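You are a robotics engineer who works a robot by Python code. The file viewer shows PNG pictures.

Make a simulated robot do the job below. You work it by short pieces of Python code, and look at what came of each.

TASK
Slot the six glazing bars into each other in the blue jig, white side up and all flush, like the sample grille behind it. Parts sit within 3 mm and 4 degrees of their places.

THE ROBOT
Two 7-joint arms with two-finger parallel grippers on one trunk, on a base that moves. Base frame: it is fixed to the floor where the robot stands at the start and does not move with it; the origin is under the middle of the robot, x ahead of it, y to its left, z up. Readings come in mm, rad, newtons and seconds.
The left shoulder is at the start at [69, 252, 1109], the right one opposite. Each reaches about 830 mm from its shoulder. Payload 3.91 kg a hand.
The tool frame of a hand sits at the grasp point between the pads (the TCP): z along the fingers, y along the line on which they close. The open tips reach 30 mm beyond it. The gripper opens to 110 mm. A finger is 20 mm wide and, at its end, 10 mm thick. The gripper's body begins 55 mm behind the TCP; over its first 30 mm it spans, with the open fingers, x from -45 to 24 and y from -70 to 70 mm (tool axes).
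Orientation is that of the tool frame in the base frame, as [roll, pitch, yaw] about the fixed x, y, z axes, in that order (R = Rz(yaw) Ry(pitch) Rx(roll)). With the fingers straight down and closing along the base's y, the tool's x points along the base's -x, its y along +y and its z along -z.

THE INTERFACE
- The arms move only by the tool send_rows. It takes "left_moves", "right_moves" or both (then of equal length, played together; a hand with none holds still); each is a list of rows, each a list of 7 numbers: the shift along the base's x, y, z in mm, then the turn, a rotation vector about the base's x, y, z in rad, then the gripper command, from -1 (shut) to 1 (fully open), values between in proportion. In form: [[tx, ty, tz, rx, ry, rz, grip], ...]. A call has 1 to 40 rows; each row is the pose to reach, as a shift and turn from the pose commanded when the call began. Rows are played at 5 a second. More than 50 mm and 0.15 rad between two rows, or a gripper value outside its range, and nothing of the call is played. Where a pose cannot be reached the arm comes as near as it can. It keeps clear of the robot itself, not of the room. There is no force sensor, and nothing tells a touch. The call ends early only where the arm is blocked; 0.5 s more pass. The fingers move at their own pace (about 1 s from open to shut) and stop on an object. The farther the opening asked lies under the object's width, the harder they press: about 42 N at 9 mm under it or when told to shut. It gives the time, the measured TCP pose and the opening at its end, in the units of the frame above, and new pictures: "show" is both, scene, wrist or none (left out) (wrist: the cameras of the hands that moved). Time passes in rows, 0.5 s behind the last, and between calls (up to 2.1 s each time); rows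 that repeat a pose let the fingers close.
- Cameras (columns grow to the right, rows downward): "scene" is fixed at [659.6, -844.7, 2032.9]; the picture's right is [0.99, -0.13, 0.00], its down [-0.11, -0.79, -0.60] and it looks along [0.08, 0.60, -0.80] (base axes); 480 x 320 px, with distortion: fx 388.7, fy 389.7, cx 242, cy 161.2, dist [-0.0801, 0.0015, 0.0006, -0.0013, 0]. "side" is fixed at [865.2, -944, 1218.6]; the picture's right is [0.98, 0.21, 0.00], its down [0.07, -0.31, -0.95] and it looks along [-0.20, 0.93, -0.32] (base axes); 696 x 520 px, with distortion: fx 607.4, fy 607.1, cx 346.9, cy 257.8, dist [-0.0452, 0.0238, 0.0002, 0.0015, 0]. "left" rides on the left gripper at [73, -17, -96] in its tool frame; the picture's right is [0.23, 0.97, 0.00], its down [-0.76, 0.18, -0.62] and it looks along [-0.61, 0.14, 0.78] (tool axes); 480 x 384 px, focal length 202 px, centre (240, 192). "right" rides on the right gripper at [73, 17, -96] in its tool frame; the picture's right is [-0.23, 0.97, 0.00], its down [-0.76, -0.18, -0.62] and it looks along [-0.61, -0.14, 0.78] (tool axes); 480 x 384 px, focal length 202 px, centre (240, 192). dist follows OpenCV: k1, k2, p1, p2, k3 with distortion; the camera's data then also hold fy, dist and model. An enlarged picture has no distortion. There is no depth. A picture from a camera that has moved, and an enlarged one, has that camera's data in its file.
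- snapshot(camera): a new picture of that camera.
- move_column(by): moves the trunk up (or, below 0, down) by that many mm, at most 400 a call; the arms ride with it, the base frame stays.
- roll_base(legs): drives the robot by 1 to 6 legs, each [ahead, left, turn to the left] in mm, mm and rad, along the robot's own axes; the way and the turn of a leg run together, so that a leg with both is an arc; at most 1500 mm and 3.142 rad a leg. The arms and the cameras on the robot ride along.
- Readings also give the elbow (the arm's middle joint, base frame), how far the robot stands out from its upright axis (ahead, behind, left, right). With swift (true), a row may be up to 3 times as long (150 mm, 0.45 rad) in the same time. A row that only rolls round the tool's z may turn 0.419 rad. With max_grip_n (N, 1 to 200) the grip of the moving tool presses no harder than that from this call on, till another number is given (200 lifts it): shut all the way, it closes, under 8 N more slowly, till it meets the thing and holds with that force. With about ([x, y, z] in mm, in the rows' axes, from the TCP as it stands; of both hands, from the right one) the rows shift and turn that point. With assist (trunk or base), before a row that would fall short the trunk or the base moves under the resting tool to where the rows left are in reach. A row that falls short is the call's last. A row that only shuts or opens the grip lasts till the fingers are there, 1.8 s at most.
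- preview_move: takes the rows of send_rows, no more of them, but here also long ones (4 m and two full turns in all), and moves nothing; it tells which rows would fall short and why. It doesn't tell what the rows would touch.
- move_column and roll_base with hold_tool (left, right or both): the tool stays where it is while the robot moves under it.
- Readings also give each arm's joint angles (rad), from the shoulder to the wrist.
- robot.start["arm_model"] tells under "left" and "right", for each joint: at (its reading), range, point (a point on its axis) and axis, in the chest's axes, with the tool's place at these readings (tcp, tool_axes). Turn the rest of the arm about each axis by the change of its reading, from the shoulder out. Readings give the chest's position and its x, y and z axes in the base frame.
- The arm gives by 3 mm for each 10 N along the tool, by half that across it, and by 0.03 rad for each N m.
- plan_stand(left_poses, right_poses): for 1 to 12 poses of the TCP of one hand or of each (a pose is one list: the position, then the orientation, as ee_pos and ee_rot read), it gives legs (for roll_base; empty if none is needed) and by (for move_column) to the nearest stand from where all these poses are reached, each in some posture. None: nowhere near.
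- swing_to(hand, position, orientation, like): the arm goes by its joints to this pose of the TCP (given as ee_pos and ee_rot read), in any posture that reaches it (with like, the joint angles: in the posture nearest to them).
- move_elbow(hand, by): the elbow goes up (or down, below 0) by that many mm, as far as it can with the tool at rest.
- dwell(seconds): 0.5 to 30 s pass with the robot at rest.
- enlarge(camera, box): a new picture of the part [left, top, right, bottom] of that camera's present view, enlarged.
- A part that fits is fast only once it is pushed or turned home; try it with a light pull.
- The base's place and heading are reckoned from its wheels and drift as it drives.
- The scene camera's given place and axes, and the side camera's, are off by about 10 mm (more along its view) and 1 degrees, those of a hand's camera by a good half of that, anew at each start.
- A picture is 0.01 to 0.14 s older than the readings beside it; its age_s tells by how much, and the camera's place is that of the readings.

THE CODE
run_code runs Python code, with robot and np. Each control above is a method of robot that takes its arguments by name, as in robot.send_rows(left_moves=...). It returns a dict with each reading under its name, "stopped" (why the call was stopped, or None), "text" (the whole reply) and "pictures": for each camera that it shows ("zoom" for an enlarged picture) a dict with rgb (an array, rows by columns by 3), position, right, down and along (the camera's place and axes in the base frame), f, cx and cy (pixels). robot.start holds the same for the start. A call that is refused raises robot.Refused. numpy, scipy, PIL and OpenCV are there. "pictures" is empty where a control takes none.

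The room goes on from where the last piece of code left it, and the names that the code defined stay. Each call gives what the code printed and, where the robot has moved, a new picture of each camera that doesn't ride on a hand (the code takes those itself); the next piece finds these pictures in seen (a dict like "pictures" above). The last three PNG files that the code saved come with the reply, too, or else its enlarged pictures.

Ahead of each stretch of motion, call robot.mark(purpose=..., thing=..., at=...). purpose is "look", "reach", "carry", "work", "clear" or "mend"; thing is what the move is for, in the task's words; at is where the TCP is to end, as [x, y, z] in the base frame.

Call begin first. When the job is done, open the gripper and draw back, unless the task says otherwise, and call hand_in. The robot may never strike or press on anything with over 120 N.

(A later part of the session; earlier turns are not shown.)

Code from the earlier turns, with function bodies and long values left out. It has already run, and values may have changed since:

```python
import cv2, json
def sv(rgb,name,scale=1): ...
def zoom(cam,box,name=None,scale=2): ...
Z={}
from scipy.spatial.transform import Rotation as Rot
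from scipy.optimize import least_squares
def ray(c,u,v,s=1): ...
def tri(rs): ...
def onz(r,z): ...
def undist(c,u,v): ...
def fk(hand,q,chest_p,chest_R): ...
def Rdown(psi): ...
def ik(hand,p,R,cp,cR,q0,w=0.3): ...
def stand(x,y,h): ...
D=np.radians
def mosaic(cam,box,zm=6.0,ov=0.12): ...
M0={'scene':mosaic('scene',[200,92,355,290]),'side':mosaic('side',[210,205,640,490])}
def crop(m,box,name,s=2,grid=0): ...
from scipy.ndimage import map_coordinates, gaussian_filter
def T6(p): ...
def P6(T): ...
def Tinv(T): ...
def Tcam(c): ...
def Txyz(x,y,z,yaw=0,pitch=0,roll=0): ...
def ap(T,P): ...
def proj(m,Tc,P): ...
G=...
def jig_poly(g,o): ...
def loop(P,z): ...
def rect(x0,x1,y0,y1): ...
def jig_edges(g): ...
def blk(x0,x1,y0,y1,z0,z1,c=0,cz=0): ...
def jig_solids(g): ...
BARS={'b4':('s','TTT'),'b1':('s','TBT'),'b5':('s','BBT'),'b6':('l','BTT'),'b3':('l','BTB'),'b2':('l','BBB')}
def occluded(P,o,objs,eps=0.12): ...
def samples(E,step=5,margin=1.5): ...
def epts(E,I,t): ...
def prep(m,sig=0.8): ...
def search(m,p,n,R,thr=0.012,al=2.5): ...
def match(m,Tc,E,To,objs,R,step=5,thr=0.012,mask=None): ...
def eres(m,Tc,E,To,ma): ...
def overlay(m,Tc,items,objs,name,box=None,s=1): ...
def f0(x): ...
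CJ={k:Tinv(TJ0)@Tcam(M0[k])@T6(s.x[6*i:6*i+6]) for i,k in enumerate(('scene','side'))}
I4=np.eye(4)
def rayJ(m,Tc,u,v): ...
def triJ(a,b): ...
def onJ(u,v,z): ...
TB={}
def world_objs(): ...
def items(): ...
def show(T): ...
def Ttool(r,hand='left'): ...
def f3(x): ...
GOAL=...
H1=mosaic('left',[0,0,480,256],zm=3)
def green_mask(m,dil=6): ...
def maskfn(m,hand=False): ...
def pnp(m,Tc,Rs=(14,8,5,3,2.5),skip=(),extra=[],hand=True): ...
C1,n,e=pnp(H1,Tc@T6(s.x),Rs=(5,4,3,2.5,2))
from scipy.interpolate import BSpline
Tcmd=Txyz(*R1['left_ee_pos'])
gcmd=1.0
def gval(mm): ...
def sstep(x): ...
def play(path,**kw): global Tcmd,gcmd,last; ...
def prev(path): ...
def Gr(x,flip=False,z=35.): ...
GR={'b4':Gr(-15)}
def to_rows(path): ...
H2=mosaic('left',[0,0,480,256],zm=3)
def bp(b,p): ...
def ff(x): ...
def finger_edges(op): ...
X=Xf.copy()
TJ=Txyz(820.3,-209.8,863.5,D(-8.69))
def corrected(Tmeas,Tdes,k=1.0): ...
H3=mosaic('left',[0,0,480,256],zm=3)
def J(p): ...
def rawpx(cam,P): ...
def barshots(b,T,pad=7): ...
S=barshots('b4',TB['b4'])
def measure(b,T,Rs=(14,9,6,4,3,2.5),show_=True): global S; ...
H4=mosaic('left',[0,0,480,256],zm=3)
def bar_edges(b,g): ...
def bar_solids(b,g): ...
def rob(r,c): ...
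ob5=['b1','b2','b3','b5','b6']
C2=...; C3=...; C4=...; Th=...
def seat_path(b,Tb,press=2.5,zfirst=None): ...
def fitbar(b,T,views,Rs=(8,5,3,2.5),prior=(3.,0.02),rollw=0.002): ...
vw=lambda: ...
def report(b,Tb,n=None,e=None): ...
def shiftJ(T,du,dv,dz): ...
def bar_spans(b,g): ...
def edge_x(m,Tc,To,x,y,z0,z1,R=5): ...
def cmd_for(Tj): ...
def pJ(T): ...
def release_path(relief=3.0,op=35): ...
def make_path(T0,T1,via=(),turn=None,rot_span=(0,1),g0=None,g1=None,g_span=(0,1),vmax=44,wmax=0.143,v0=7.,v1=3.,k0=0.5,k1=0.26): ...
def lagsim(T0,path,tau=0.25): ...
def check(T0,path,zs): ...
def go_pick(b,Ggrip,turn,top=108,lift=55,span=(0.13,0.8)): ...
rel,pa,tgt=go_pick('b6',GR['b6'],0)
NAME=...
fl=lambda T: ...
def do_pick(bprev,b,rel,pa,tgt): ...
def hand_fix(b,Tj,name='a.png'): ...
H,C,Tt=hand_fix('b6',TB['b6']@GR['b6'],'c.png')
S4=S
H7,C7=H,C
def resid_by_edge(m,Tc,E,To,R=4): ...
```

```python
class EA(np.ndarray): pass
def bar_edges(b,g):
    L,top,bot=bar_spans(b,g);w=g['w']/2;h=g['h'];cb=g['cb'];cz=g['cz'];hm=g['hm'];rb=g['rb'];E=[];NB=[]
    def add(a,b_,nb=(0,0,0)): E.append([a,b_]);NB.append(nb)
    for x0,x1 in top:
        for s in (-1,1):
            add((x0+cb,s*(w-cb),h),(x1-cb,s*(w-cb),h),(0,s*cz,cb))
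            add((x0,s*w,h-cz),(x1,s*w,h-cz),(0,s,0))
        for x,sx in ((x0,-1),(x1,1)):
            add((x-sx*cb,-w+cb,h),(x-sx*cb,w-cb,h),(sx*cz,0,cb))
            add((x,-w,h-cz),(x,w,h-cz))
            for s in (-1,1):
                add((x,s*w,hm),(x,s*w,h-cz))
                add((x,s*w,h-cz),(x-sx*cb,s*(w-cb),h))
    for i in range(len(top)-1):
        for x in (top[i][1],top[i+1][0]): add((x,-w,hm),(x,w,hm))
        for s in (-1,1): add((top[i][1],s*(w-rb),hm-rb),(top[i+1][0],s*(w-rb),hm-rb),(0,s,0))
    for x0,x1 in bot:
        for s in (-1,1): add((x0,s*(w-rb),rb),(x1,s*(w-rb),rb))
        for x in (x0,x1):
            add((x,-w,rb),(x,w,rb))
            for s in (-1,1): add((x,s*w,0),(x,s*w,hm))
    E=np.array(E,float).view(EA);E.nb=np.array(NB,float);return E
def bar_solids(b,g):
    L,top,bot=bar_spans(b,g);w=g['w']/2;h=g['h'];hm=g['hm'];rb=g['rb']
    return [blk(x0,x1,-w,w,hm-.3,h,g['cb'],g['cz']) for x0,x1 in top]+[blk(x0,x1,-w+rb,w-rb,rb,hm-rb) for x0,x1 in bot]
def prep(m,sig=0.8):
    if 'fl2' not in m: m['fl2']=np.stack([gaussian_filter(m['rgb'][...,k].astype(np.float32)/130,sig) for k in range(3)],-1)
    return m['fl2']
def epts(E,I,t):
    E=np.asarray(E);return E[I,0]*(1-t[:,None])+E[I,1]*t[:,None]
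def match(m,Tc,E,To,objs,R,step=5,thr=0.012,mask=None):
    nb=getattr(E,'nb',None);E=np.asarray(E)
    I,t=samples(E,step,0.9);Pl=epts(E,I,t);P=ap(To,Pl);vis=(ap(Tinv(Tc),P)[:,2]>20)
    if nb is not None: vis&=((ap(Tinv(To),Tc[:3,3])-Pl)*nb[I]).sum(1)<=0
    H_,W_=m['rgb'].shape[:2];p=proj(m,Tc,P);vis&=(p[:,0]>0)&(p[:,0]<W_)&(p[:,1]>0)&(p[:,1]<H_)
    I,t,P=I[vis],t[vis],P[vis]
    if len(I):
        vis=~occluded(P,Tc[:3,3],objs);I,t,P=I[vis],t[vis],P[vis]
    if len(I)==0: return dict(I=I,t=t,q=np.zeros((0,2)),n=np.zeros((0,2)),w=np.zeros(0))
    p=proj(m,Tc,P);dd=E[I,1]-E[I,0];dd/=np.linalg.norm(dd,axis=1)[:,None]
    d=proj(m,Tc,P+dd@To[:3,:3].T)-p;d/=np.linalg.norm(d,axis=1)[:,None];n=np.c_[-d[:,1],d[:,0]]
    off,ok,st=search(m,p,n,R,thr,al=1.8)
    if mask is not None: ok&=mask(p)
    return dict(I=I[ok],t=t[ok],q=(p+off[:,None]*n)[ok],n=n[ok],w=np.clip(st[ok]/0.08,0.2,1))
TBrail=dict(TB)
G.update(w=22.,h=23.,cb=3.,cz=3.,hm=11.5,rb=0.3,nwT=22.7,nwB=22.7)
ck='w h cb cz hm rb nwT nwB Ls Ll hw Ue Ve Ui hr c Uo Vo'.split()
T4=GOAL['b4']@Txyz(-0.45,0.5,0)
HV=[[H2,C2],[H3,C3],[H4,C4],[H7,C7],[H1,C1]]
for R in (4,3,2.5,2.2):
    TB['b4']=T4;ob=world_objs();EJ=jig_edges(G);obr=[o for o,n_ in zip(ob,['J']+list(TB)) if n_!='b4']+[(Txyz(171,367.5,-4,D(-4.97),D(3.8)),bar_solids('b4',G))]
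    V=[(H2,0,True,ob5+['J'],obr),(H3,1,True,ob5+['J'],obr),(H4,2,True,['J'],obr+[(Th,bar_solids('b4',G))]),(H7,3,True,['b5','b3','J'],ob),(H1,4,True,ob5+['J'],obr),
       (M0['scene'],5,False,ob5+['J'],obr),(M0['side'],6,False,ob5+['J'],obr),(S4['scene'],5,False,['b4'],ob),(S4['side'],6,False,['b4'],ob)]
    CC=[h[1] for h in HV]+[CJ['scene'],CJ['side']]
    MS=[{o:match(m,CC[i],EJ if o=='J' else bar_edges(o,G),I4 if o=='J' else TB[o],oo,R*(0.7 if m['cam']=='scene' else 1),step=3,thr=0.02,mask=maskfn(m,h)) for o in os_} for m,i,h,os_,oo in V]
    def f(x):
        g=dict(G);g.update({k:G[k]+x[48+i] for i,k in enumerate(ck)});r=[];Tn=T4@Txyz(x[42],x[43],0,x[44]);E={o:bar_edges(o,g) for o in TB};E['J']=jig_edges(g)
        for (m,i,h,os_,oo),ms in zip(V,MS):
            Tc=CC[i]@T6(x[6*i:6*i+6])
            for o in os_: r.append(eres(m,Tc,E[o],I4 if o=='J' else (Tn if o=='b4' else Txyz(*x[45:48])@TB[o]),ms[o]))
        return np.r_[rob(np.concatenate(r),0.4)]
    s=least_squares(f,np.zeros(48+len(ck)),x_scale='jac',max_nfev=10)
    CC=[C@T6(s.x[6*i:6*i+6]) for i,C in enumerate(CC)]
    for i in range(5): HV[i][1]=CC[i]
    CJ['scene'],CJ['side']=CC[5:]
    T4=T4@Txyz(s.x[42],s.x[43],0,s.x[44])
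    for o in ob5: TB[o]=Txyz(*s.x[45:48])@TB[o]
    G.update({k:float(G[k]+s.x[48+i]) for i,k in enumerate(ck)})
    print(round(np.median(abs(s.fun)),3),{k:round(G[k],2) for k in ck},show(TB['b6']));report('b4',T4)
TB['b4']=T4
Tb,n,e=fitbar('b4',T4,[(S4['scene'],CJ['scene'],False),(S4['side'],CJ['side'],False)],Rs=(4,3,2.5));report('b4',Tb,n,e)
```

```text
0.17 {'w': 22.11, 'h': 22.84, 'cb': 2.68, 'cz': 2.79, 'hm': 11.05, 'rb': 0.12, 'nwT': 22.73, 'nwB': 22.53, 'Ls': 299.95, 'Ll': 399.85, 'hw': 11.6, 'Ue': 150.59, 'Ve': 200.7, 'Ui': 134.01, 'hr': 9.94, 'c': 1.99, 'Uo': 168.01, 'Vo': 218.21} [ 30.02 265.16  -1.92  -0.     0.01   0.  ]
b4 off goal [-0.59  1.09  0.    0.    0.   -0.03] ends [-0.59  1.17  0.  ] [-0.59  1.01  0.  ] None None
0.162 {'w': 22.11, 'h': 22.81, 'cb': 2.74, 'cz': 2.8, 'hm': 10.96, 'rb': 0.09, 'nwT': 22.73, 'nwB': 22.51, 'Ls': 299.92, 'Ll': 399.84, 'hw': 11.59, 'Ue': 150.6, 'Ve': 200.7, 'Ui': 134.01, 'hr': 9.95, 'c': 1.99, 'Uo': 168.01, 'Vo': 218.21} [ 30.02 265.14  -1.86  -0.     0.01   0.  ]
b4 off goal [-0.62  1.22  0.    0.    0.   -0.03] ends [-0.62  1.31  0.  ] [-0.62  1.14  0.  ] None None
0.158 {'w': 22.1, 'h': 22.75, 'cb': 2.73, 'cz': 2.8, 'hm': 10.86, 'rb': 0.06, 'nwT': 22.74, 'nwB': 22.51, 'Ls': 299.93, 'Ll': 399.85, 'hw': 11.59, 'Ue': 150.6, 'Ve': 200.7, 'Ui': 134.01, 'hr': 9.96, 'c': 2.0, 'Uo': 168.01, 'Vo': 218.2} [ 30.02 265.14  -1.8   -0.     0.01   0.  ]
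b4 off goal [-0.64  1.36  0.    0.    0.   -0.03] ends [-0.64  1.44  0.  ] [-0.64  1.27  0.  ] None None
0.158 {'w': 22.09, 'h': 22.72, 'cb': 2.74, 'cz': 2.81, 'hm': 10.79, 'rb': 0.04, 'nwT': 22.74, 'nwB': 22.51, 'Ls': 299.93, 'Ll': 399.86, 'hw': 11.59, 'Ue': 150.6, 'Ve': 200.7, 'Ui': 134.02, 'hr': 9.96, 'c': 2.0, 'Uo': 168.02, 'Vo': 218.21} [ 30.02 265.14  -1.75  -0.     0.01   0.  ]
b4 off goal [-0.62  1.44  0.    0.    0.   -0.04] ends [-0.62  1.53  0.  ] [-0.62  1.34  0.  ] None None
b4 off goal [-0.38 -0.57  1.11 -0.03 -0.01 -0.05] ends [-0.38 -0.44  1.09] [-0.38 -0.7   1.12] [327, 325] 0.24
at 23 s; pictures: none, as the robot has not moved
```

```python
def bar_edges(b,g):
    L,top,bot=bar_spans(b,g);w=g['w']/2;h=g['h'];cb=g['cb'];cz=g['cz'];hm=g['hm'];rb=g['rb'];E=[];NB=[]
    def add(a,b_,nb=(0,0,0)): E.append([a,b_]);NB.append(nb)
    for x0,x1 in top:
        for s in (-1,1):
            add((x0+cb,s*(w-cb),h),(x1-cb,s*(w-cb),h),(0,s*cz,cb))
            add((x0,s*w,h-cz),(x1,s*w,h-cz),(0,s,0))
        for x,sx in ((x0,-1),(x1,1)):
            add((x-sx*cb,-w+cb,h),(x-sx*cb,w-cb,h),(sx*cz,0,cb))
            add((x,-w,h-cz),(x,w,h-cz))
            for s in (-1,1):
                add((x,s*w,hm),(x,s*w,h-cz))
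                add((x,s*w,h-cz),(x-sx*cb,s*(w-cb),h))
    for i in range(len(top)-1):
        for x in (top[i][1],top[i+1][0]): add((x,-w,hm),(x,w,hm))
        for s in (-1,1): add((top[i][1],s*w,g['hs']),(top[i+1][0],s*w,g['hs']),(0,s,0))
    for x0,x1 in bot:
        for s in (-1,1): add((x0,s*w,rb),(x1,s*w,rb))
        for x in (x0,x1):
            add((x,-w,rb),(x,w,rb))
            for s in (-1,1): add((x,s*w,rb),(x,s*w,hm))
    E=np.array(E,float).view(EA);E.nb=np.array(NB,float);return E
def bar_solids(b,g):
    L,top,bot=bar_spans(b,g);w=g['w']/2;h=g['h'];hm=g['hm'];rb=g['rb']
    return [blk(x0,x1,-w,w,g['hs']-.3,h,g['cb'],g['cz']) for x0,x1 in top]+[blk(x0,x1,-w,w,rb,g['hs']) for x0,x1 in bot]
G.update(w=22.05,h=23.9,cb=2.8,cz=2.8,hm=12.,hs=11.9,rb=1.2)
ck='w h cb cz hm hs rb nwT nwB Ls Ll'.split()
T4=GOAL['b4']@Txyz(-0.4,-0.55,0,D(-0.05))
for o in ob5: TB[o][2,3]=-3.0
for R in (3,2.5,2.2):
    TB['b4']=T4;ob=world_objs();EJ=jig_edges(G);obr=[o for o,n_ in zip(ob,['J']+list(TB)) if n_!='b4']+[(Txyz(171,367.5,-5,D(-4.97),D(3.8)),bar_solids('b4',G))]
    V=[(H2,0,True,ob5+['J'],obr),(H3,1,True,ob5+['J'],obr),(H4,2,True,['J'],obr+[(Th,bar_solids('b4',G))]),(H7,3,True,['b5','b3','J'],ob),(H1,4,True,ob5+['J'],obr),
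       (M0['scene'],5,False,ob5+['J'],obr),(M0['side'],6,False,ob5+['J'],obr),(S4['scene'],5,False,['b4'],ob),(S4['side'],6,False,['b4'],ob)]
    CC=[h[1] for h in HV]+[CJ['scene'],CJ['side']]
    MS=[{o:match(m,CC[i],EJ if o=='J' else bar_edges(o,G),I4 if o=='J' else TB[o],oo,R*(0.7 if m['cam']=='scene' else 1),step=3,thr=0.02,mask=maskfn(m,h)) for o in os_} for m,i,h,os_,oo in V]
    s=least_squares(f,np.zeros(48+len(ck)),x_scale='jac',max_nfev=12)
    CC=[C@T6(s.x[6*i:6*i+6]) for i,C in enumerate(CC)]
    for i in range(5): HV[i][1]=CC[i]
    CJ['scene'],CJ['side']=CC[5:]
    T4=T4@Txyz(s.x[42],s.x[43],0,s.x[44])
    for o in ob5: TB[o]=Txyz(*s.x[45:48])@TB[o]
    G.update({k:float(G[k]+s.x[48+i]) for i,k in enumerate(ck)})
    print(round(np.median(abs(s.fun)),3),{k:round(G[k],2) for k in ck},show(TB['b6']));report('b4',T4)
TB['b4']=T4
Tb,n,e=fitbar('b4',T4,[(S4['scene'],CJ['scene'],False),(S4['side'],CJ['side'],False)],Rs=(4,3,2.5));report('b4',Tb,n,e)
C7=HV[3][1]
T6b,n,e=fitbar('b6',TB['b6']@Txyz(0,.6,0),[(H7,C7,True)],Rs=(5,3,2.5),prior=(1,0.001));print(show(T6b),n,e,'tool in bar',show(Tinv(T6b)@C7@Tinv(X)))
```

```text
0.155 {'w': 22.08, 'h': 23.81, 'cb': 2.71, 'cz': 2.81, 'hm': 11.88, 'hs': 11.83, 'rb': 1.23, 'nwT': 22.69, 'nwB': 22.49, 'Ls': 299.93, 'Ll': 399.87} [ 30.02 265.13  -2.85  -0.     0.01   0.  ]
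b4 off goal [-0.39 -0.57  0.    0.    0.   -0.04] ends [-0.39 -0.47  0.  ] [-0.39 -0.67  0.  ] None None
0.153 {'w': 22.09, 'h': 23.82, 'cb': 2.76, 'cz': 2.82, 'hm': 11.89, 'hs': 11.83, 'rb': 1.24, 'nwT': 22.69, 'nwB': 22.5, 'Ls': 299.93, 'Ll': 399.87} [ 30.02 265.13  -2.85  -0.     0.01   0.  ]
b4 off goal [-0.38 -0.57  0.    0.    0.   -0.04] ends [-0.38 -0.47  0.  ] [-0.38 -0.67  0.  ] None None
0.152 {'w': 22.08, 'h': 23.84, 'cb': 2.77, 'cz': 2.83, 'hm': 11.9, 'hs': 11.84, 'rb': 1.25, 'nwT': 22.69, 'nwB': 22.5, 'Ls': 299.92, 'Ll': 399.87} [ 30.02 265.13  -2.86  -0.     0.01   0.  ]
b4 off goal [-0.38 -0.59  0.    0.    0.   -0.04] ends [-0.38 -0.49  0.  ] [-0.38 -0.7   0.  ] None None
b4 off goal [-0.38 -0.58 -0.01  0.01  0.   -0.04] ends [-0.38 -0.49  0.  ] [-0.38 -0.67 -0.01] [327, 325] 0.19
[ 30.06 266.11  -3.    -0.     0.01  -0.01] [88] 0.13 tool in bar [  0.93  -0.14  36.15 179.96  -0.18  -0.01]
at 23 s; pictures: none, as the robot has not moved
```

```python
GHs={}
GHs['b6']=Tinv(T6b)@C7@Tinv(X);TB['b6']=T6b
def go_carry(b,turn,hz=29,top=112,span=(0.12,0.82),off=(0,0),mid=None):
    hov=cmd_for(Txyz(off[0],off[1],hz)@GOAL[b]@GHs[b]);p0=pJ(Tcmd);p1=pJ(hov);dirv=(p1-p0)/np.linalg.norm(p1-p0)
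    via=[J([p0[0],p0[1],p0[2]+45]),J([*(p0+dirv*8)[:2],top])]+([J(m_) for m_ in mid] if mid else [])+[J([*(p1-dirv*12)[:2],top]),J([p1[0],p1[1],p1[2]+28])]
    pa=make_path(Tcmd,hov,via=via,turn=turn,rot_span=span);check(Tcmd,pa,[62,70])
    L=G['Ls'] if BARS[b][0]=='s' else G['Ll']
    for T,g in pa[::2]:
        B=Tinv(TJ)@T@Tinv(GHs[b]);print(show(B)[[0,1,2,5]],ap(B,[L/2,0,0]),ap(B,[-L/2,0,0]))
    p=prev(pa);return pa,p
BIAS=np.array([0.7,0.3,1.0,-0.28])
pa,p=go_carry('b6',D(90),off=(-0.2,-0.3))
```

```text
rows 22 z 62 leaving [-0.02 -0.96  0.27] arriving None
rows 22 z 70 leaving [-0.06 -3.    1.03] arriving [ 0.01  0.31 -0.01]
[ 30.11 265.71   6.94  -0.29] [230.04 264.7    6.27] [-169.82  266.72    7.62]
[ 30.07 263.85  46.48   0.31] [230.   264.93  45.8 ] [-169.86  262.77   47.15]
[ 29.19 221.46  72.5   15.65] [221.71 275.38  71.88] [-163.34  167.53   73.11]
[ 28.49 184.06  75.01  31.96] [198.12 289.89  74.51] [-141.13   78.22   75.51]
[ 27.96 150.39  75.78  48.28] [161.02 299.61  75.43] [-105.11    1.16   76.13]
[ 27.46 115.84  75.79  64.59] [113.25 296.44  75.6 ] [-58.32 -64.75  75.98]
[26.86 73.78 75.12 80.91] [ 58.46 271.2   75.06] [  -4.74 -123.65   75.17]
[26.03 26.4  72.32 89.72] [ 27.01 226.33  72.32] [  25.06 -173.54   72.32]
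[25.55  3.07 60.36 89.72] [ 26.52 203.    60.36] [  24.57 -196.87   60.36]
[25.49  0.42 43.55 89.72] [ 26.47 200.36  43.55] [  24.51 -199.51   43.55]
[25.48  0.02 33.41 89.72] [ 26.46 199.96  33.41] [  24.51 -199.91   33.41]
22 every row is in reach
at 23 s; pictures: scene, side
```

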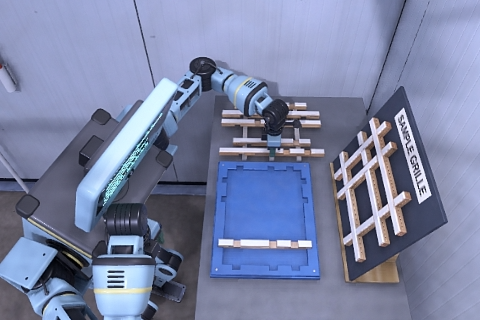

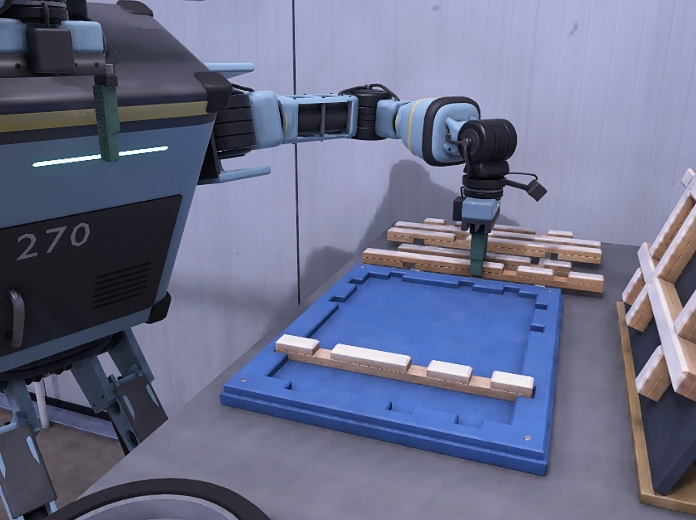

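```python
def do_carry(b,pa):
    robot.mark(purpose='carry',thing=NAME[b]+' into its slot in the blue jig',at=fl(TJ@GOAL[b]@GHs[b]));return play(pa)
def measure3(b,Tguess,Rs=(12,8,5,3,2.5),pics=True):
    """held bar: hand camera fix first, then all three cameras"""
    global S,H,C
    H=mosaic('left',[0,0,480,256],zm=3)
    C,n,e=pnp(H,Tguess@GHs[b]@X,Rs=(14,9,6,4,3,2.5),skip=(b,),extra=[(Tguess,bar_solids(b,G))])
    T0=C@Tinv(X)@Tinv(GHs[b]);print('hand fix',n,round(e,2),'tool',show(C@Tinv(X)),'cmd',show(Tinv(TJ)@Tcmd));report(b,T0)
    S=barshots(b,T0)
    T1,n,e=fitbar(b,T0,vw(),Rs=Rs);print('fixed:',end=' ');report(b,T1,n,e)
    T2,n,e=fitbar(b,T1,vw()+[(H,C,True)],Rs=(4,3,2.5));print('all:',end=' ');report(b,T2,n,e);TB[b]=T2
    print('tool in bar',show(Tinv(T2)@C@Tinv(X)))
    if pics:
        overlay(S['scene'],CJ['scene'],items(),world_objs(),'a.png',None,min(2.2,1000/S['scene']['rgb'].shape[0]))
        overlay(S['side'],CJ['side'],items(),world_objs(),'b.png',None,min(1,1300/S['side']['rgb'].shape[1],1000/S['side']['rgb'].shape[0]))
        overlay(H,C,items(),world_objs(),'c.png',None,0.8)
    return T2
R8=do_carry('b6',pa)
Tb=measure3('b6',Txyz(-.2,-.3,29)@GOAL['b6'])
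```

```text
t 27.6 stopped None pos [845.1, -212.5, 931.2] width 21.7 err [-0.67  0.25  1.55] [ 0.05  0.   -0.24] q [2.255, 0.949, -1.768, 1.927, -1.491, 1.491, 2.896] elbow [791.9, 88.2, 1145.9]
hand fix 269 0.15 tool [  26.02    0.89   65.99 -179.9    -0.23   89.57] cmd [ 25.63   0.93  66.15 179.96  -0.18  89.71]
b6 off goal [ 0.   -0.8  29.84  0.14 -0.06 -0.42] ends [ 0.01  0.67 29.65] [-0.01 -2.27 30.04] None None
fixed: b6 off goal [-0.03 -0.88 29.81  0.01 -0.08 -0.43] ends [-0.02  0.63 29.53] [-0.03 -2.39 30.08] [178, 197] 0.18
all: b6 off goal [-0.01 -0.85 29.76  0.02 -0.07 -0.43] ends [-0.    0.64 29.51] [-0.02 -2.35 30.  ] [178, 198, 90] 0.19
tool in bar [   0.95   -0.17   36.24 -179.92   -0.16   -0.  ]
at 28 s; pictures: scene, side, a.png, b.png, c.png
```

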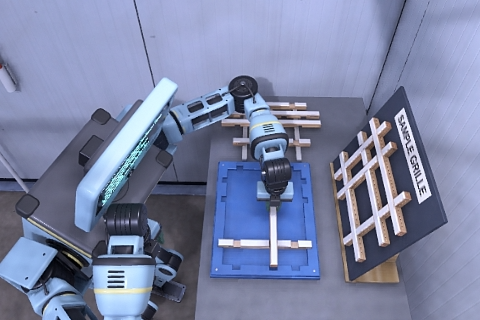

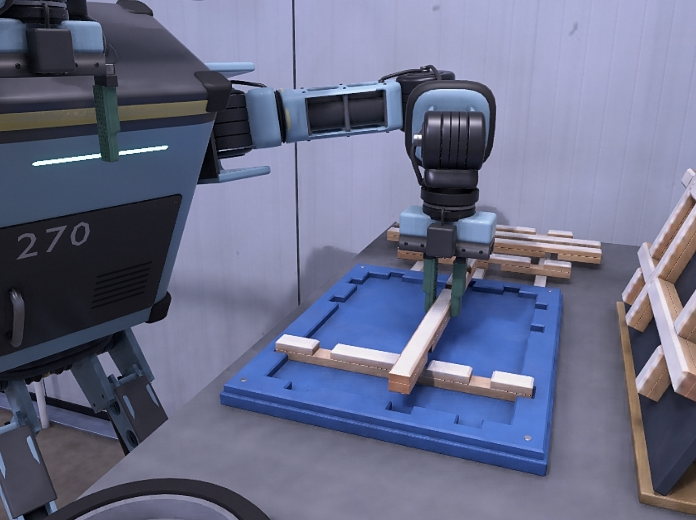

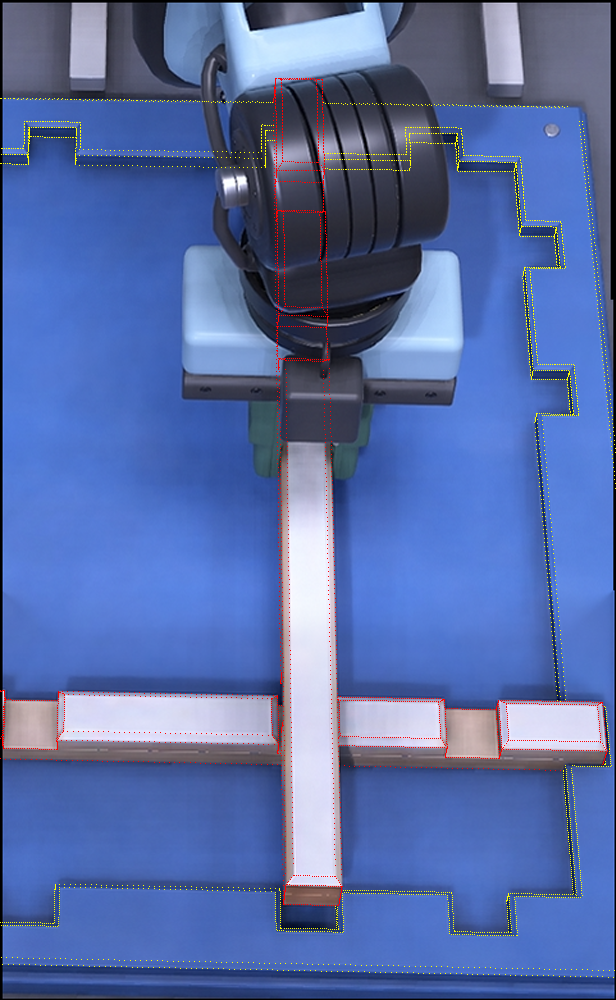

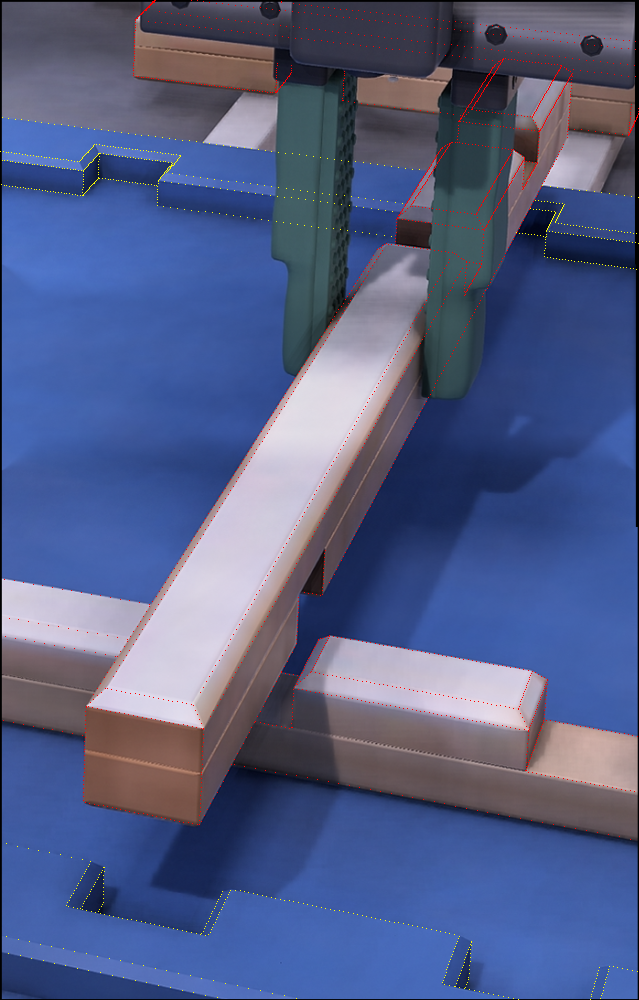

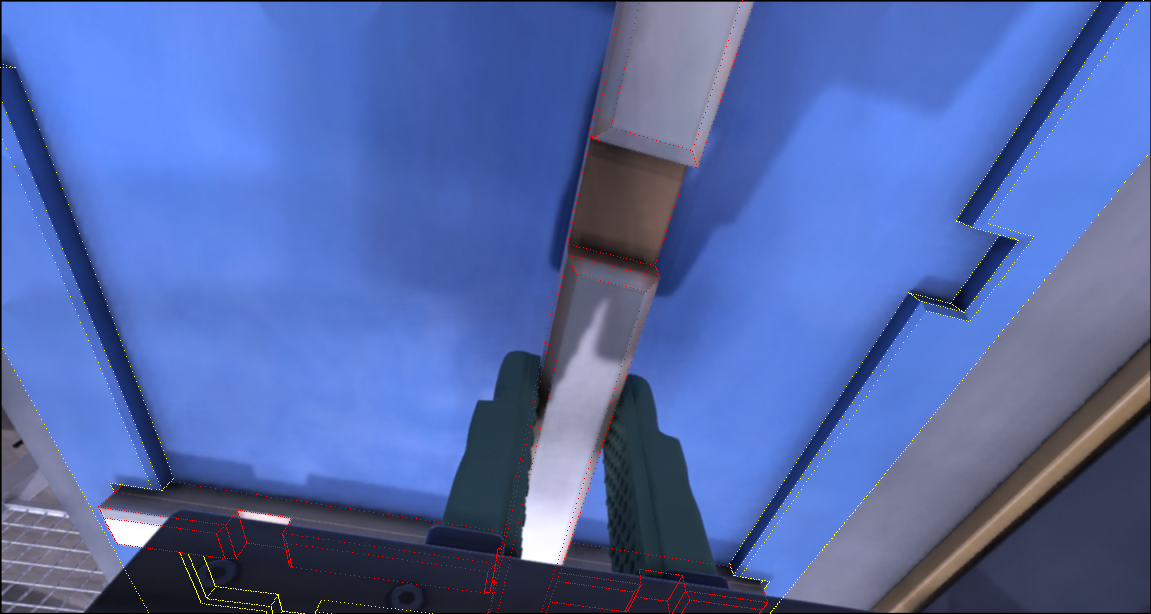

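```python
def lower_path(b,Tb,zs,off=(0,0,0)):
    """off: along, across, yaw in the goal frame"""
    GHc=Tinv(TJ@Tb)@Tcmd
    Tg=GOAL[b]@Txyz(off[0],off[1],0,off[2])
    return [(TJ@Txyz(0,0,z)@Tg@GHc,gcmd) for z in zs]
pa=lower_path('b6',Tb,[27,23,19,16.5,15],off=(-0.3,0.15,0))
R9=play(pa)
Tb=measure3('b6',Txyz(-.2,-.3,15)@GOAL['b6'],pics=False)
overlay(S['side'],CJ['side'],items(),world_objs(),'b.png',None,0.8)
```

```text
t 28.9 stopped None pos [843.8, -212.3, 914.9] width 21.7 err [-0.93  0.54  0.01] [ 0.14  0.13 -0.15] q [2.225, 0.946, -1.778, 1.929, -1.518, 1.464, 2.909] elbow [789.0, 87.6, 1137.8]
hand fix 170 0.19 tool [  25.01   -0.08   50.51 -179.87   -0.23   90.08] cmd [ 24.61   0.68  51.39 179.94  -0.11  90.14]
b6 off goal [-0.97  0.22 14.36  0.17 -0.06  0.09] ends [-0.97 -0.08 14.16] [-0.97  0.52 14.56] None None
fixed: b6 off goal [-0.77  0.18 14.42  0.02  0.02  0.07] ends [-0.77 -0.06 14.5 ] [-0.77  0.42 14.35] [190, 194] 0.21
all: b6 off goal [-0.85  0.19 14.42  0.04  0.03  0.08] ends [-0.85 -0.07 14.54] [-0.85  0.45 14.3 ] [191, 193, 91] 0.22
tool in bar [   0.75   -0.19   36.09 -179.91   -0.27    0.  ]
at 29 s; pictures: scene, side, b.png
```

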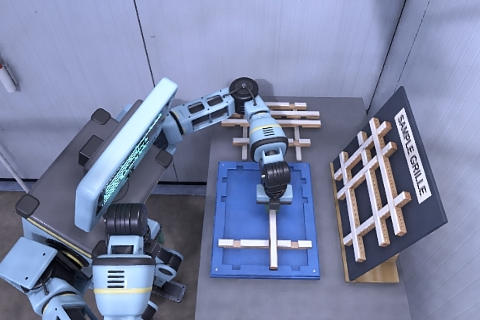

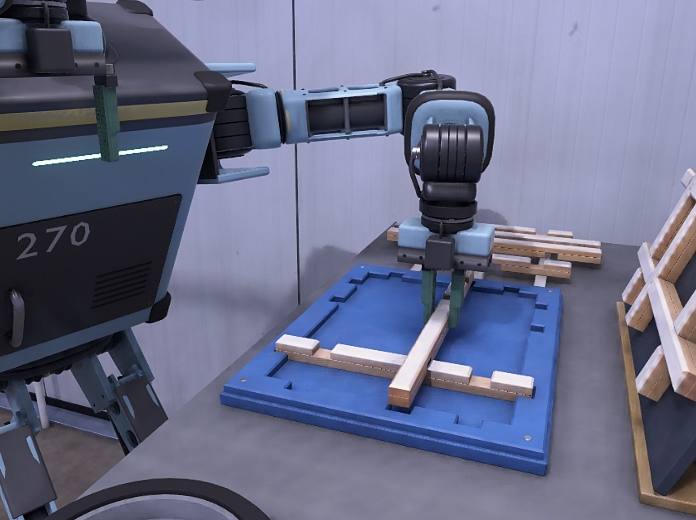

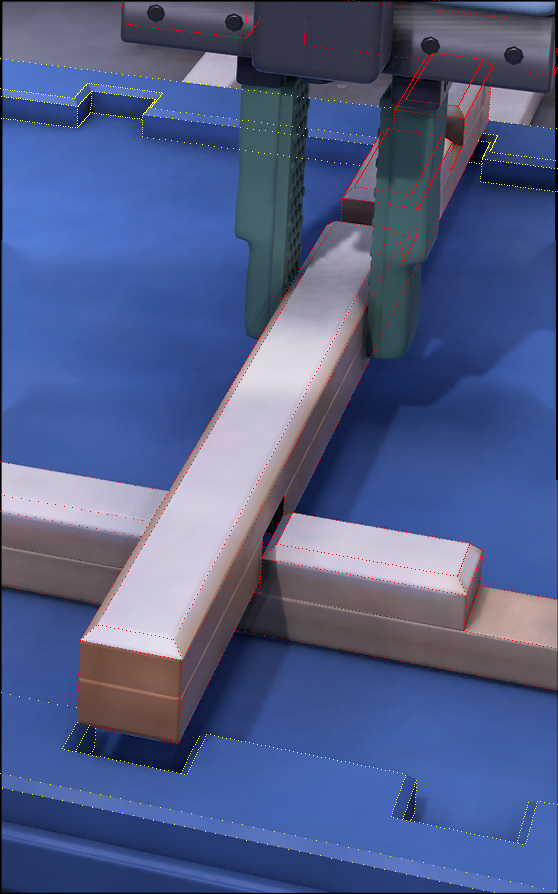

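```python
pa=lower_path('b6',Tb,[13.5,11,8,5,2,-1,-3],off=(-0.25,0.12,0))
R10=play(pa)
Tb=measure3('b6',Txyz(-.2,-.3,0.5)@GOAL['b6'],pics=False)
overlay(S['side'],CJ['side'],items(),world_objs(),'b.png',None,0.8)
```

```text
t 30.5 stopped None pos [845.2, -212.4, 901.9] width 21.7 err [ 0.34 -0.12  4.42] [ 0.07 -0.12 -0.02] q [2.197, 0.948, -1.787, 1.93, -1.548, 1.44, 2.911] elbow [791.0, 90.5, 1129.7]
hand fix 133 0.18 tool [  24.75    1.24   36.1  -179.97   -0.23   90.08] cmd [ 24.65   1.26  33.98 179.9   -0.14  90.07]
b6 off goal [ 0.34  0.43 -0.05  0.08 -0.05  0.09] ends [ 0.34  0.12 -0.24] [0.34 0.74 0.14] None None
fixed: b6 off goal [ 0.58  0.44 -0.1   0.01 -0.04  0.05] ends [ 0.58  0.27 -0.23] [0.58 0.61 0.04] [158, 162] 0.17
all: b6 off goal [ 0.34  0.41 -0.01  0.01 -0.02  0.05] ends [ 0.34  0.22 -0.09] [0.34 0.6  0.07] [156, 161, 94] 0.2
tool in bar [   0.91   -0.17   36.11 -179.98   -0.21    0.03]
at 31 s; pictures: scene, side, b.png
```

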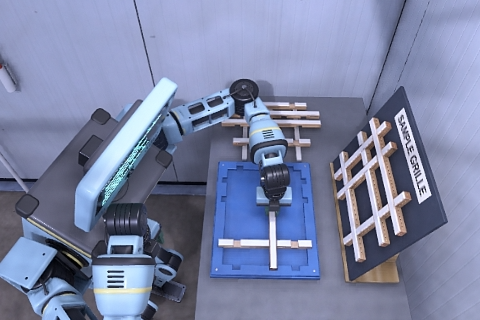

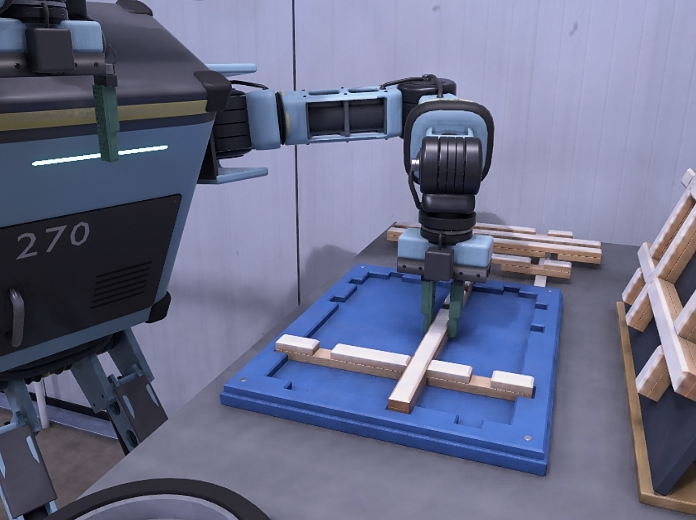

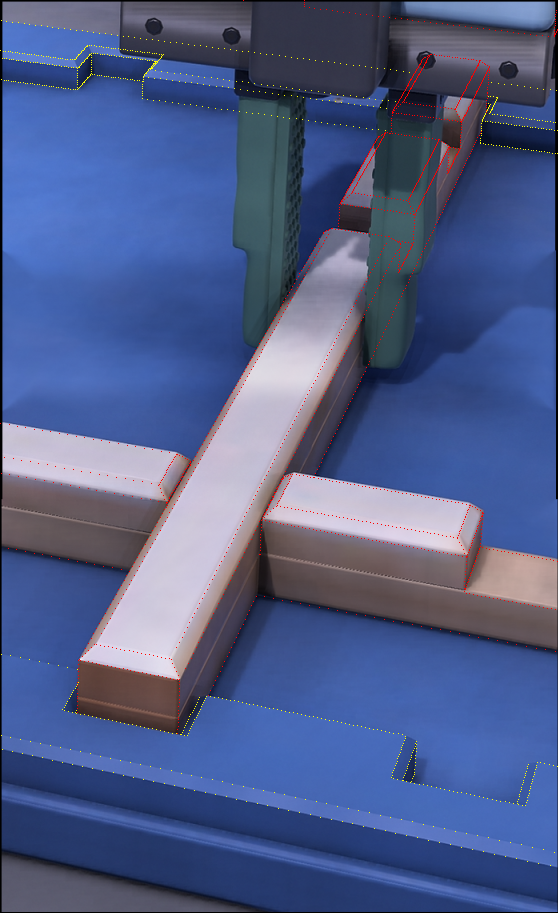

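```python
def rawray(cam,u,v):
    c=robot.start['pictures'][cam];K=np.array([[c['f'],0,c['cx']],[0,c['fy'],c['cy']],[0,0,1]])
    x,y=cv2.undistortPoints(np.array([[[u,v]]],float),K,c['dist'])[0,0];d=CJ[cam][:3,:3]@[x,y,1];return CJ[cam][:3,3],d/np.linalg.norm(d)
kk=Z['k']
for p in [(420,577),(620,583),(420,549),(620,553),(420,541)]:
    print(p,onz(rayJ(kk,CJ['scene'],(p[0]+.5)/3-.5,(p[1]+.5)/3-.5),-863.5))
# wall seam seen by both fixed cameras
o1,d1=rayJ(kk,CJ['scene'],480/3,290/3);o2,d2=rayJ(kk,CJ['scene'],545/3,540/3);n_=np.cross(d1,d2)
o3,d3=rawray('side',296,200);print('seam on wall',o3+d3*((o1-o3)@n_)/(d3@n_))
GR['b1']=Gr(-10,flip=True,z=36)
rel,pa,tgt=go_pick('b1',GR['b1'],D(-90),span=(0.1,0.7))
for T,g in pa[::2]: print(show(Tinv(TJ)@T))
prev(rel+pa)
hov=cmd_for(Txyz(0,0,28)@GOAL['b1']@GR['b1'])
p2=make_path(tgt,hov,via=[J([40,515,110]),J([-10,135,110])],turn=D(-180),rot_span=(0.15,0.85),g0=-1)
prev(pa[1::2]+p2[1::2]+p2[-1:])
```

```text
(420, 577) [-771.87  618.24 -863.5 ]
(620, 583) [-338.8   611.71 -863.5 ]
(420, 549) [-785.95  690.61 -863.5 ]
(620, 553) [-345.37  688.81 -863.5 ]
(420, 541) [-790.07  711.78 -863.5 ]
seam on wall [-518.03  719.58  -16.83]
rows 27 z 55 leaving [0.02 0.53 0.  ] arriving [-0.03 -1.12  0.01]
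[ 24.66   1.32  45.76 179.9   -0.14  90.07]
[ 24.73   3.64  83.17 179.9   -0.14  90.07]
[ 26.9   73.44 104.15 179.92  -0.15  81.29]
[ 28.81 134.77 106.67 179.95  -0.15  65.39]
[ 30.37 184.95 107.6  179.98  -0.13  49.49]
[  31.88  233.47  107.96 -180.     -0.1    33.59]
[  33.53  286.51  107.96 -179.99   -0.06   17.69]
[  35.81  359.68  107.47 -180.     -0.01    2.38]
[ 38.41 443.05 105.65 180.    -0.    -0.29]
[ 40.18 499.93 101.6  180.    -0.    -0.29]
[ 40.62 514.28  74.97 180.    -0.    -0.29]
[ 40.65 515.3   54.22 180.    -0.    -0.29]
[ 40.66 515.51  41.69 180.    -0.    -0.29]
[ 40.66 515.54  34.14 180.    -0.    -0.29]
29 every row is in reach
31 every row is in reach
at 31 s; pictures: scene, side
```

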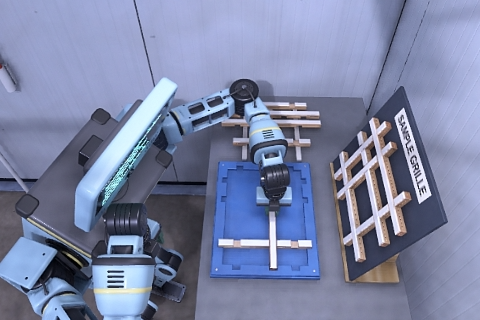

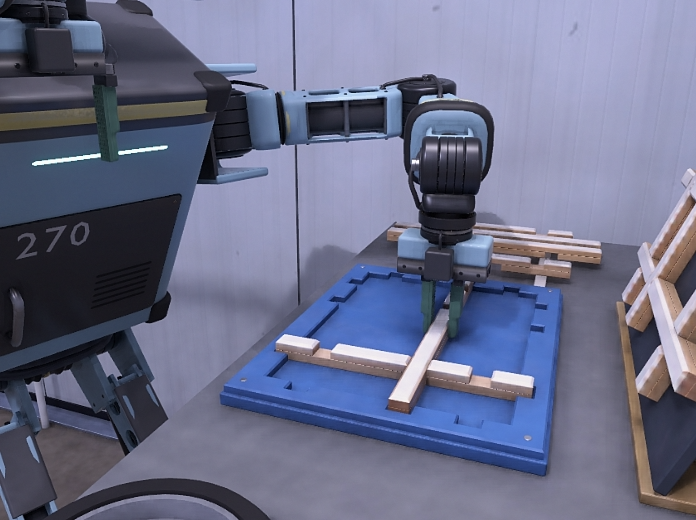

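```python
def grip_fix(b):
    global H,C
    H=mosaic('left',[0,0,480,256],zm=3);Tj=TB[b]@GR[b]
    C,n,e=pnp(H,Tj@X,Rs=(14,9,6,4,3,2.5),skip=(b,),extra=[(TB[b],bar_solids(b,G))]);Tt=C@Tinv(X)
    d=Tinv(TB[b])@Tt;T0=TB[b]@Txyz(0,d[1,3]+0.15*d[1,1]*-1,0)
    Tn,n2,e2=fitbar(b,T0,[(H,C,True)],Rs=(6,4,2.5),prior=(0.7,0.002));TB[b]=Tn;GHs[b]=Tinv(Tn)@Tt
    print('tool',show(Tt),n,round(e,2),'cmd',show(Tinv(TJ)@Tcmd),'bar',show(Tn),n2,e2,'tool in bar',show(GHs[b]))
    overlay(H,C,items(),world_objs(),'c.png',None,0.8)
R11=do_pick('b6','b1',rel,pa,tgt)
grip_fix('b1')
for b in ('b4','b6'): measure(b,TB[b],Rs=(6,4,3,2.5),show_=False)
```

```text
t 31.2 stopped None pos [844.6, -211.3, 901.1] width 35.6 err [-0.26  0.98  0.62] [ 0.07 -0.12 -0.02] q [2.196, 0.949, -1.787, 1.932, -1.55, 1.438, 2.913] elbow [791.0, 90.5, 1129.7]
t 37.4 stopped None pos [937.7, 294.3, 897.3] width 21.6 err [-0.69  0.62 -0.34] [0.17 0.09 0.16] q [2.224, 1.705, -1.747, 1.213, -1.576, 1.532, -0.124] elbow [630.0, 274.5, 1099.0]
tool [ 39.09 515.41  31.99 179.68   0.02  -0.04] 104 0.12 cmd [ 40.66 515.54  34.14 180.    -0.    -0.29] bar [ 29.69 515.48  -3.41   0.01  -0.01 179.99] [60] 0.14 tool in bar [ -9.4    0.07  35.41 179.69   0.02 179.98]
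b4 off goal [-0.32  0.11 -0.02 -0.    0.    0.16] ends [-0.32 -0.31 -0.02] [-0.32  0.54 -0.02] [303, 297] 0.19
b6 off goal [ 0.56  0.43 -0.09  0.04 -0.04  0.04] ends [ 0.56  0.3  -0.21] [0.56 0.56 0.04] [264, 256] 0.16
at 37 s; pictures: scene, side, c.png
```

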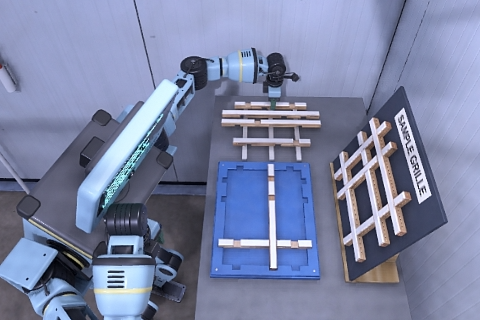

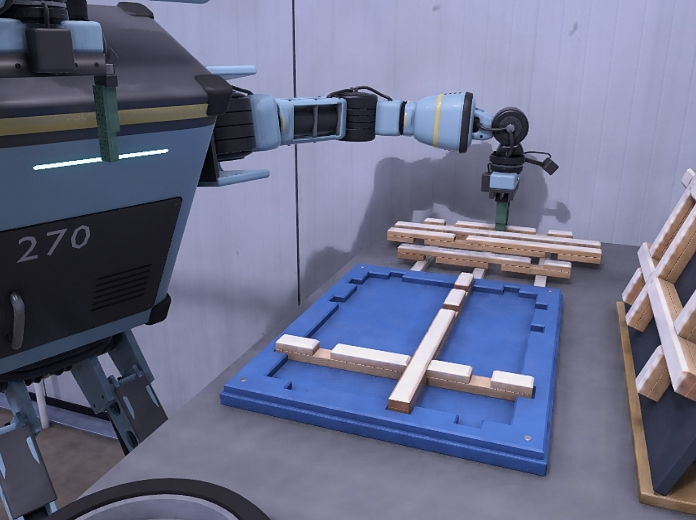

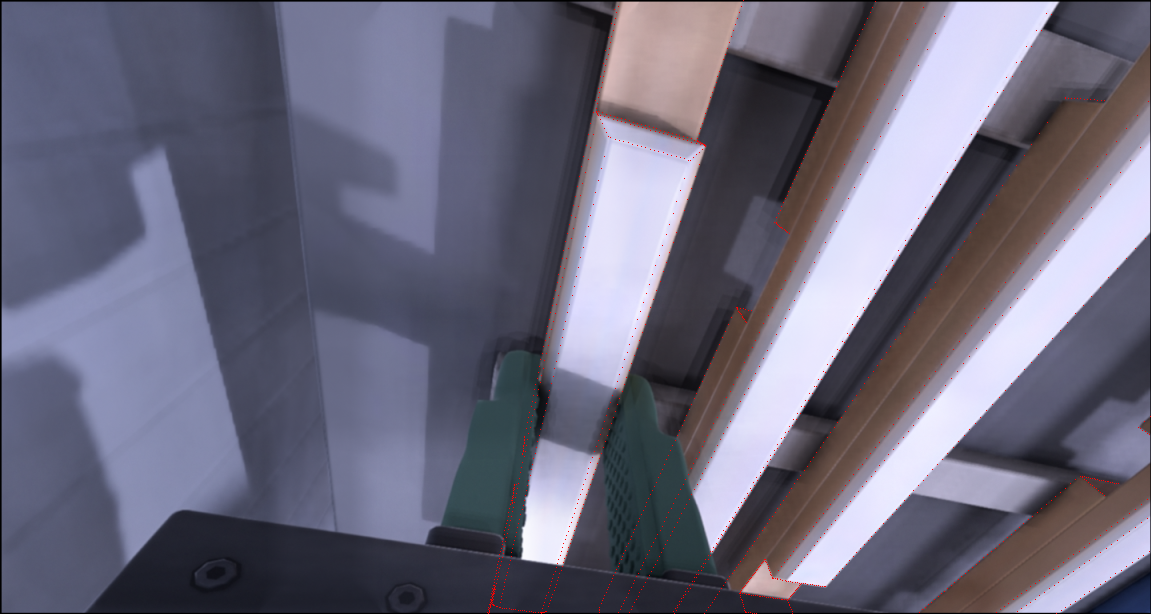

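```python
def clean(Tg):
    e=Rot.from_matrix(Tg[:3,:3]).as_euler('xyz');e[0]=np.pi;e[2]=np.round(e[2]/np.pi)*np.pi
    T=Tg.copy();T[:3,:3]=Rot.from_euler('xyz',e).as_matrix();T[1,3]=-0.15*np.cos(e[2]);return T
GHs['b1']=clean(GHs['b1']);print(show(GHs['b1']))
BIAS=np.array([0.5,0.3,0.8,-0.28])
pa,p=go_carry('b1',D(-180),off=(-0.3,0.3),span=(0.1,0.88))
```

```text
[ -9.4    0.15  35.41 180.     0.02 180.  ]
rows 33 z 62 leaving [-0.12 -0.92 -0.04] arriving None
rows 33 z 70 leaving [-0.43 -3.27 -0.81] arriving [0.05 0.37 0.02]
[ 31.27 515.69   7.7  179.71] [-118.69  516.46    7.65] [181.23 514.92   7.75]
[ 31.04 513.94  46.42 179.7 ] [-118.92  514.73   46.37] [181.   513.15  46.46]
[ 26.   475.12  71.61 164.62] [-118.59  514.89   71.55] [170.59 435.36  71.66]
[ 22.58 443.11  74.27 148.44] [-105.2   521.6    74.21] [150.35 364.61  74.32]
[ 20.55 416.58  75.47 132.25] [-80.28 527.58  75.41] [121.38 305.58  75.53]
[ 19.37 392.15  76.12 116.07] [-46.53 526.85  76.06] [ 85.26 257.44  76.17]
[ 18.66 368.33  76.45  99.88] [ -7.07 516.06  76.4 ] [ 44.4  220.59  76.5 ]
[ 18.14 344.21  76.58  83.7 ] [ 34.6  493.27  76.54] [  1.68 195.16  76.63]
[ 17.48 319.1   76.57  67.51] [ 74.84 457.66  76.53] [-39.87 180.54  76.61]
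[ 16.4  292.26  76.44  51.33] [110.1  409.34  76.41] [-77.31 175.18  76.47]
[ 14.54 262.63  76.14  35.14] [137.17 348.95  76.13] [-108.08  176.31   76.16]
[ 11.45 227.84  75.5   18.96] [153.28 276.56  75.49] [-130.37  179.12   75.5 ]
[  6.06 180.83  73.64   3.52] [155.74 190.05  73.64] [-143.61  171.62   73.64]
[  1.42 144.79  69.14  -0.28] [151.38 144.05  69.14] [-148.54  145.52   69.14]
[  0.34 136.57  50.41  -0.28] [150.3  135.84  50.41] [-149.62  137.3    50.41]
[  0.22 135.6   37.53  -0.28] [150.17 134.87  37.53] [-149.74  136.33   37.53]
[  0.2  135.48  29.8   -0.28] [150.16 134.74  29.8 ] [-149.76  136.21   29.8 ]
33 every row is in reach
at 37 s; pictures: scene, side
```

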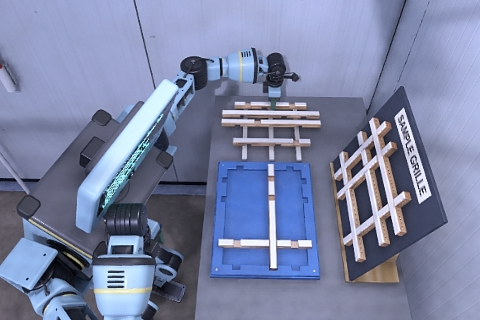

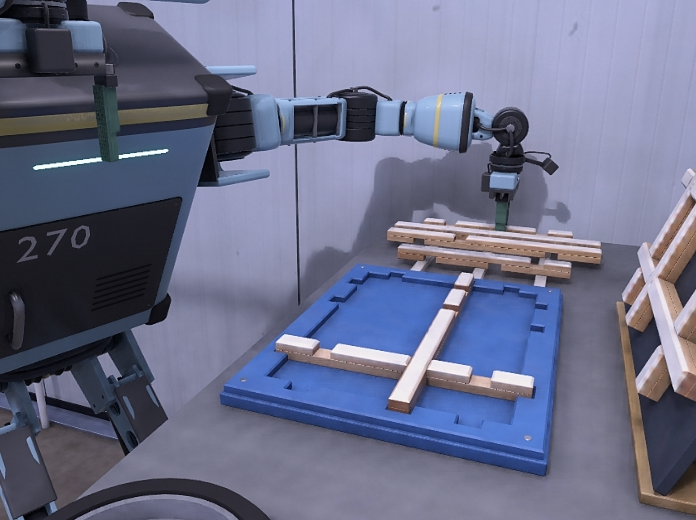

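```python
R12=do_carry('b1',pa)
Tb=measure3('b1',Txyz(-.3,.3,29)@GOAL['b1'])
```

```text
t 44.3 stopped None pos [831.2, -75.2, 929.6] width 21.3 err [-0.51 -0.91  0.89] [0.04 0.01 0.34] q [2.199, 1.388, -1.684, 2.149, -1.548, 1.566, -2.012] elbow [713.2, 214.2, 1119.8]
hand fix 300 0.22 tool [  -9.82  135.42   64.3   179.99    0.   -179.87] cmd [ -9.2  135.67  65.21 180.     0.02 179.72]
b1 off goal [-0.43  0.38 28.89  0.01  0.02  0.13] ends [-0.43  0.05 28.93] [-0.44  0.7  28.85] None None
fixed: b1 off goal [-0.32  0.17 28.78  0.    0.06  0.22] ends [-0.32 -0.4  28.95] [-0.32  0.74 28.62] [280, 305] 0.22
all: b1 off goal [-0.37  0.34 28.72 -0.    0.05  0.16] ends [-0.37 -0.07 28.84] [-0.37  0.76 28.6 ] [280, 305, 72] 0.23
tool in bar [ -9.48   0.18  35.57 179.99   0.05 179.97]
at 44 s; pictures: scene, side, a.png, b.png, c.png
```

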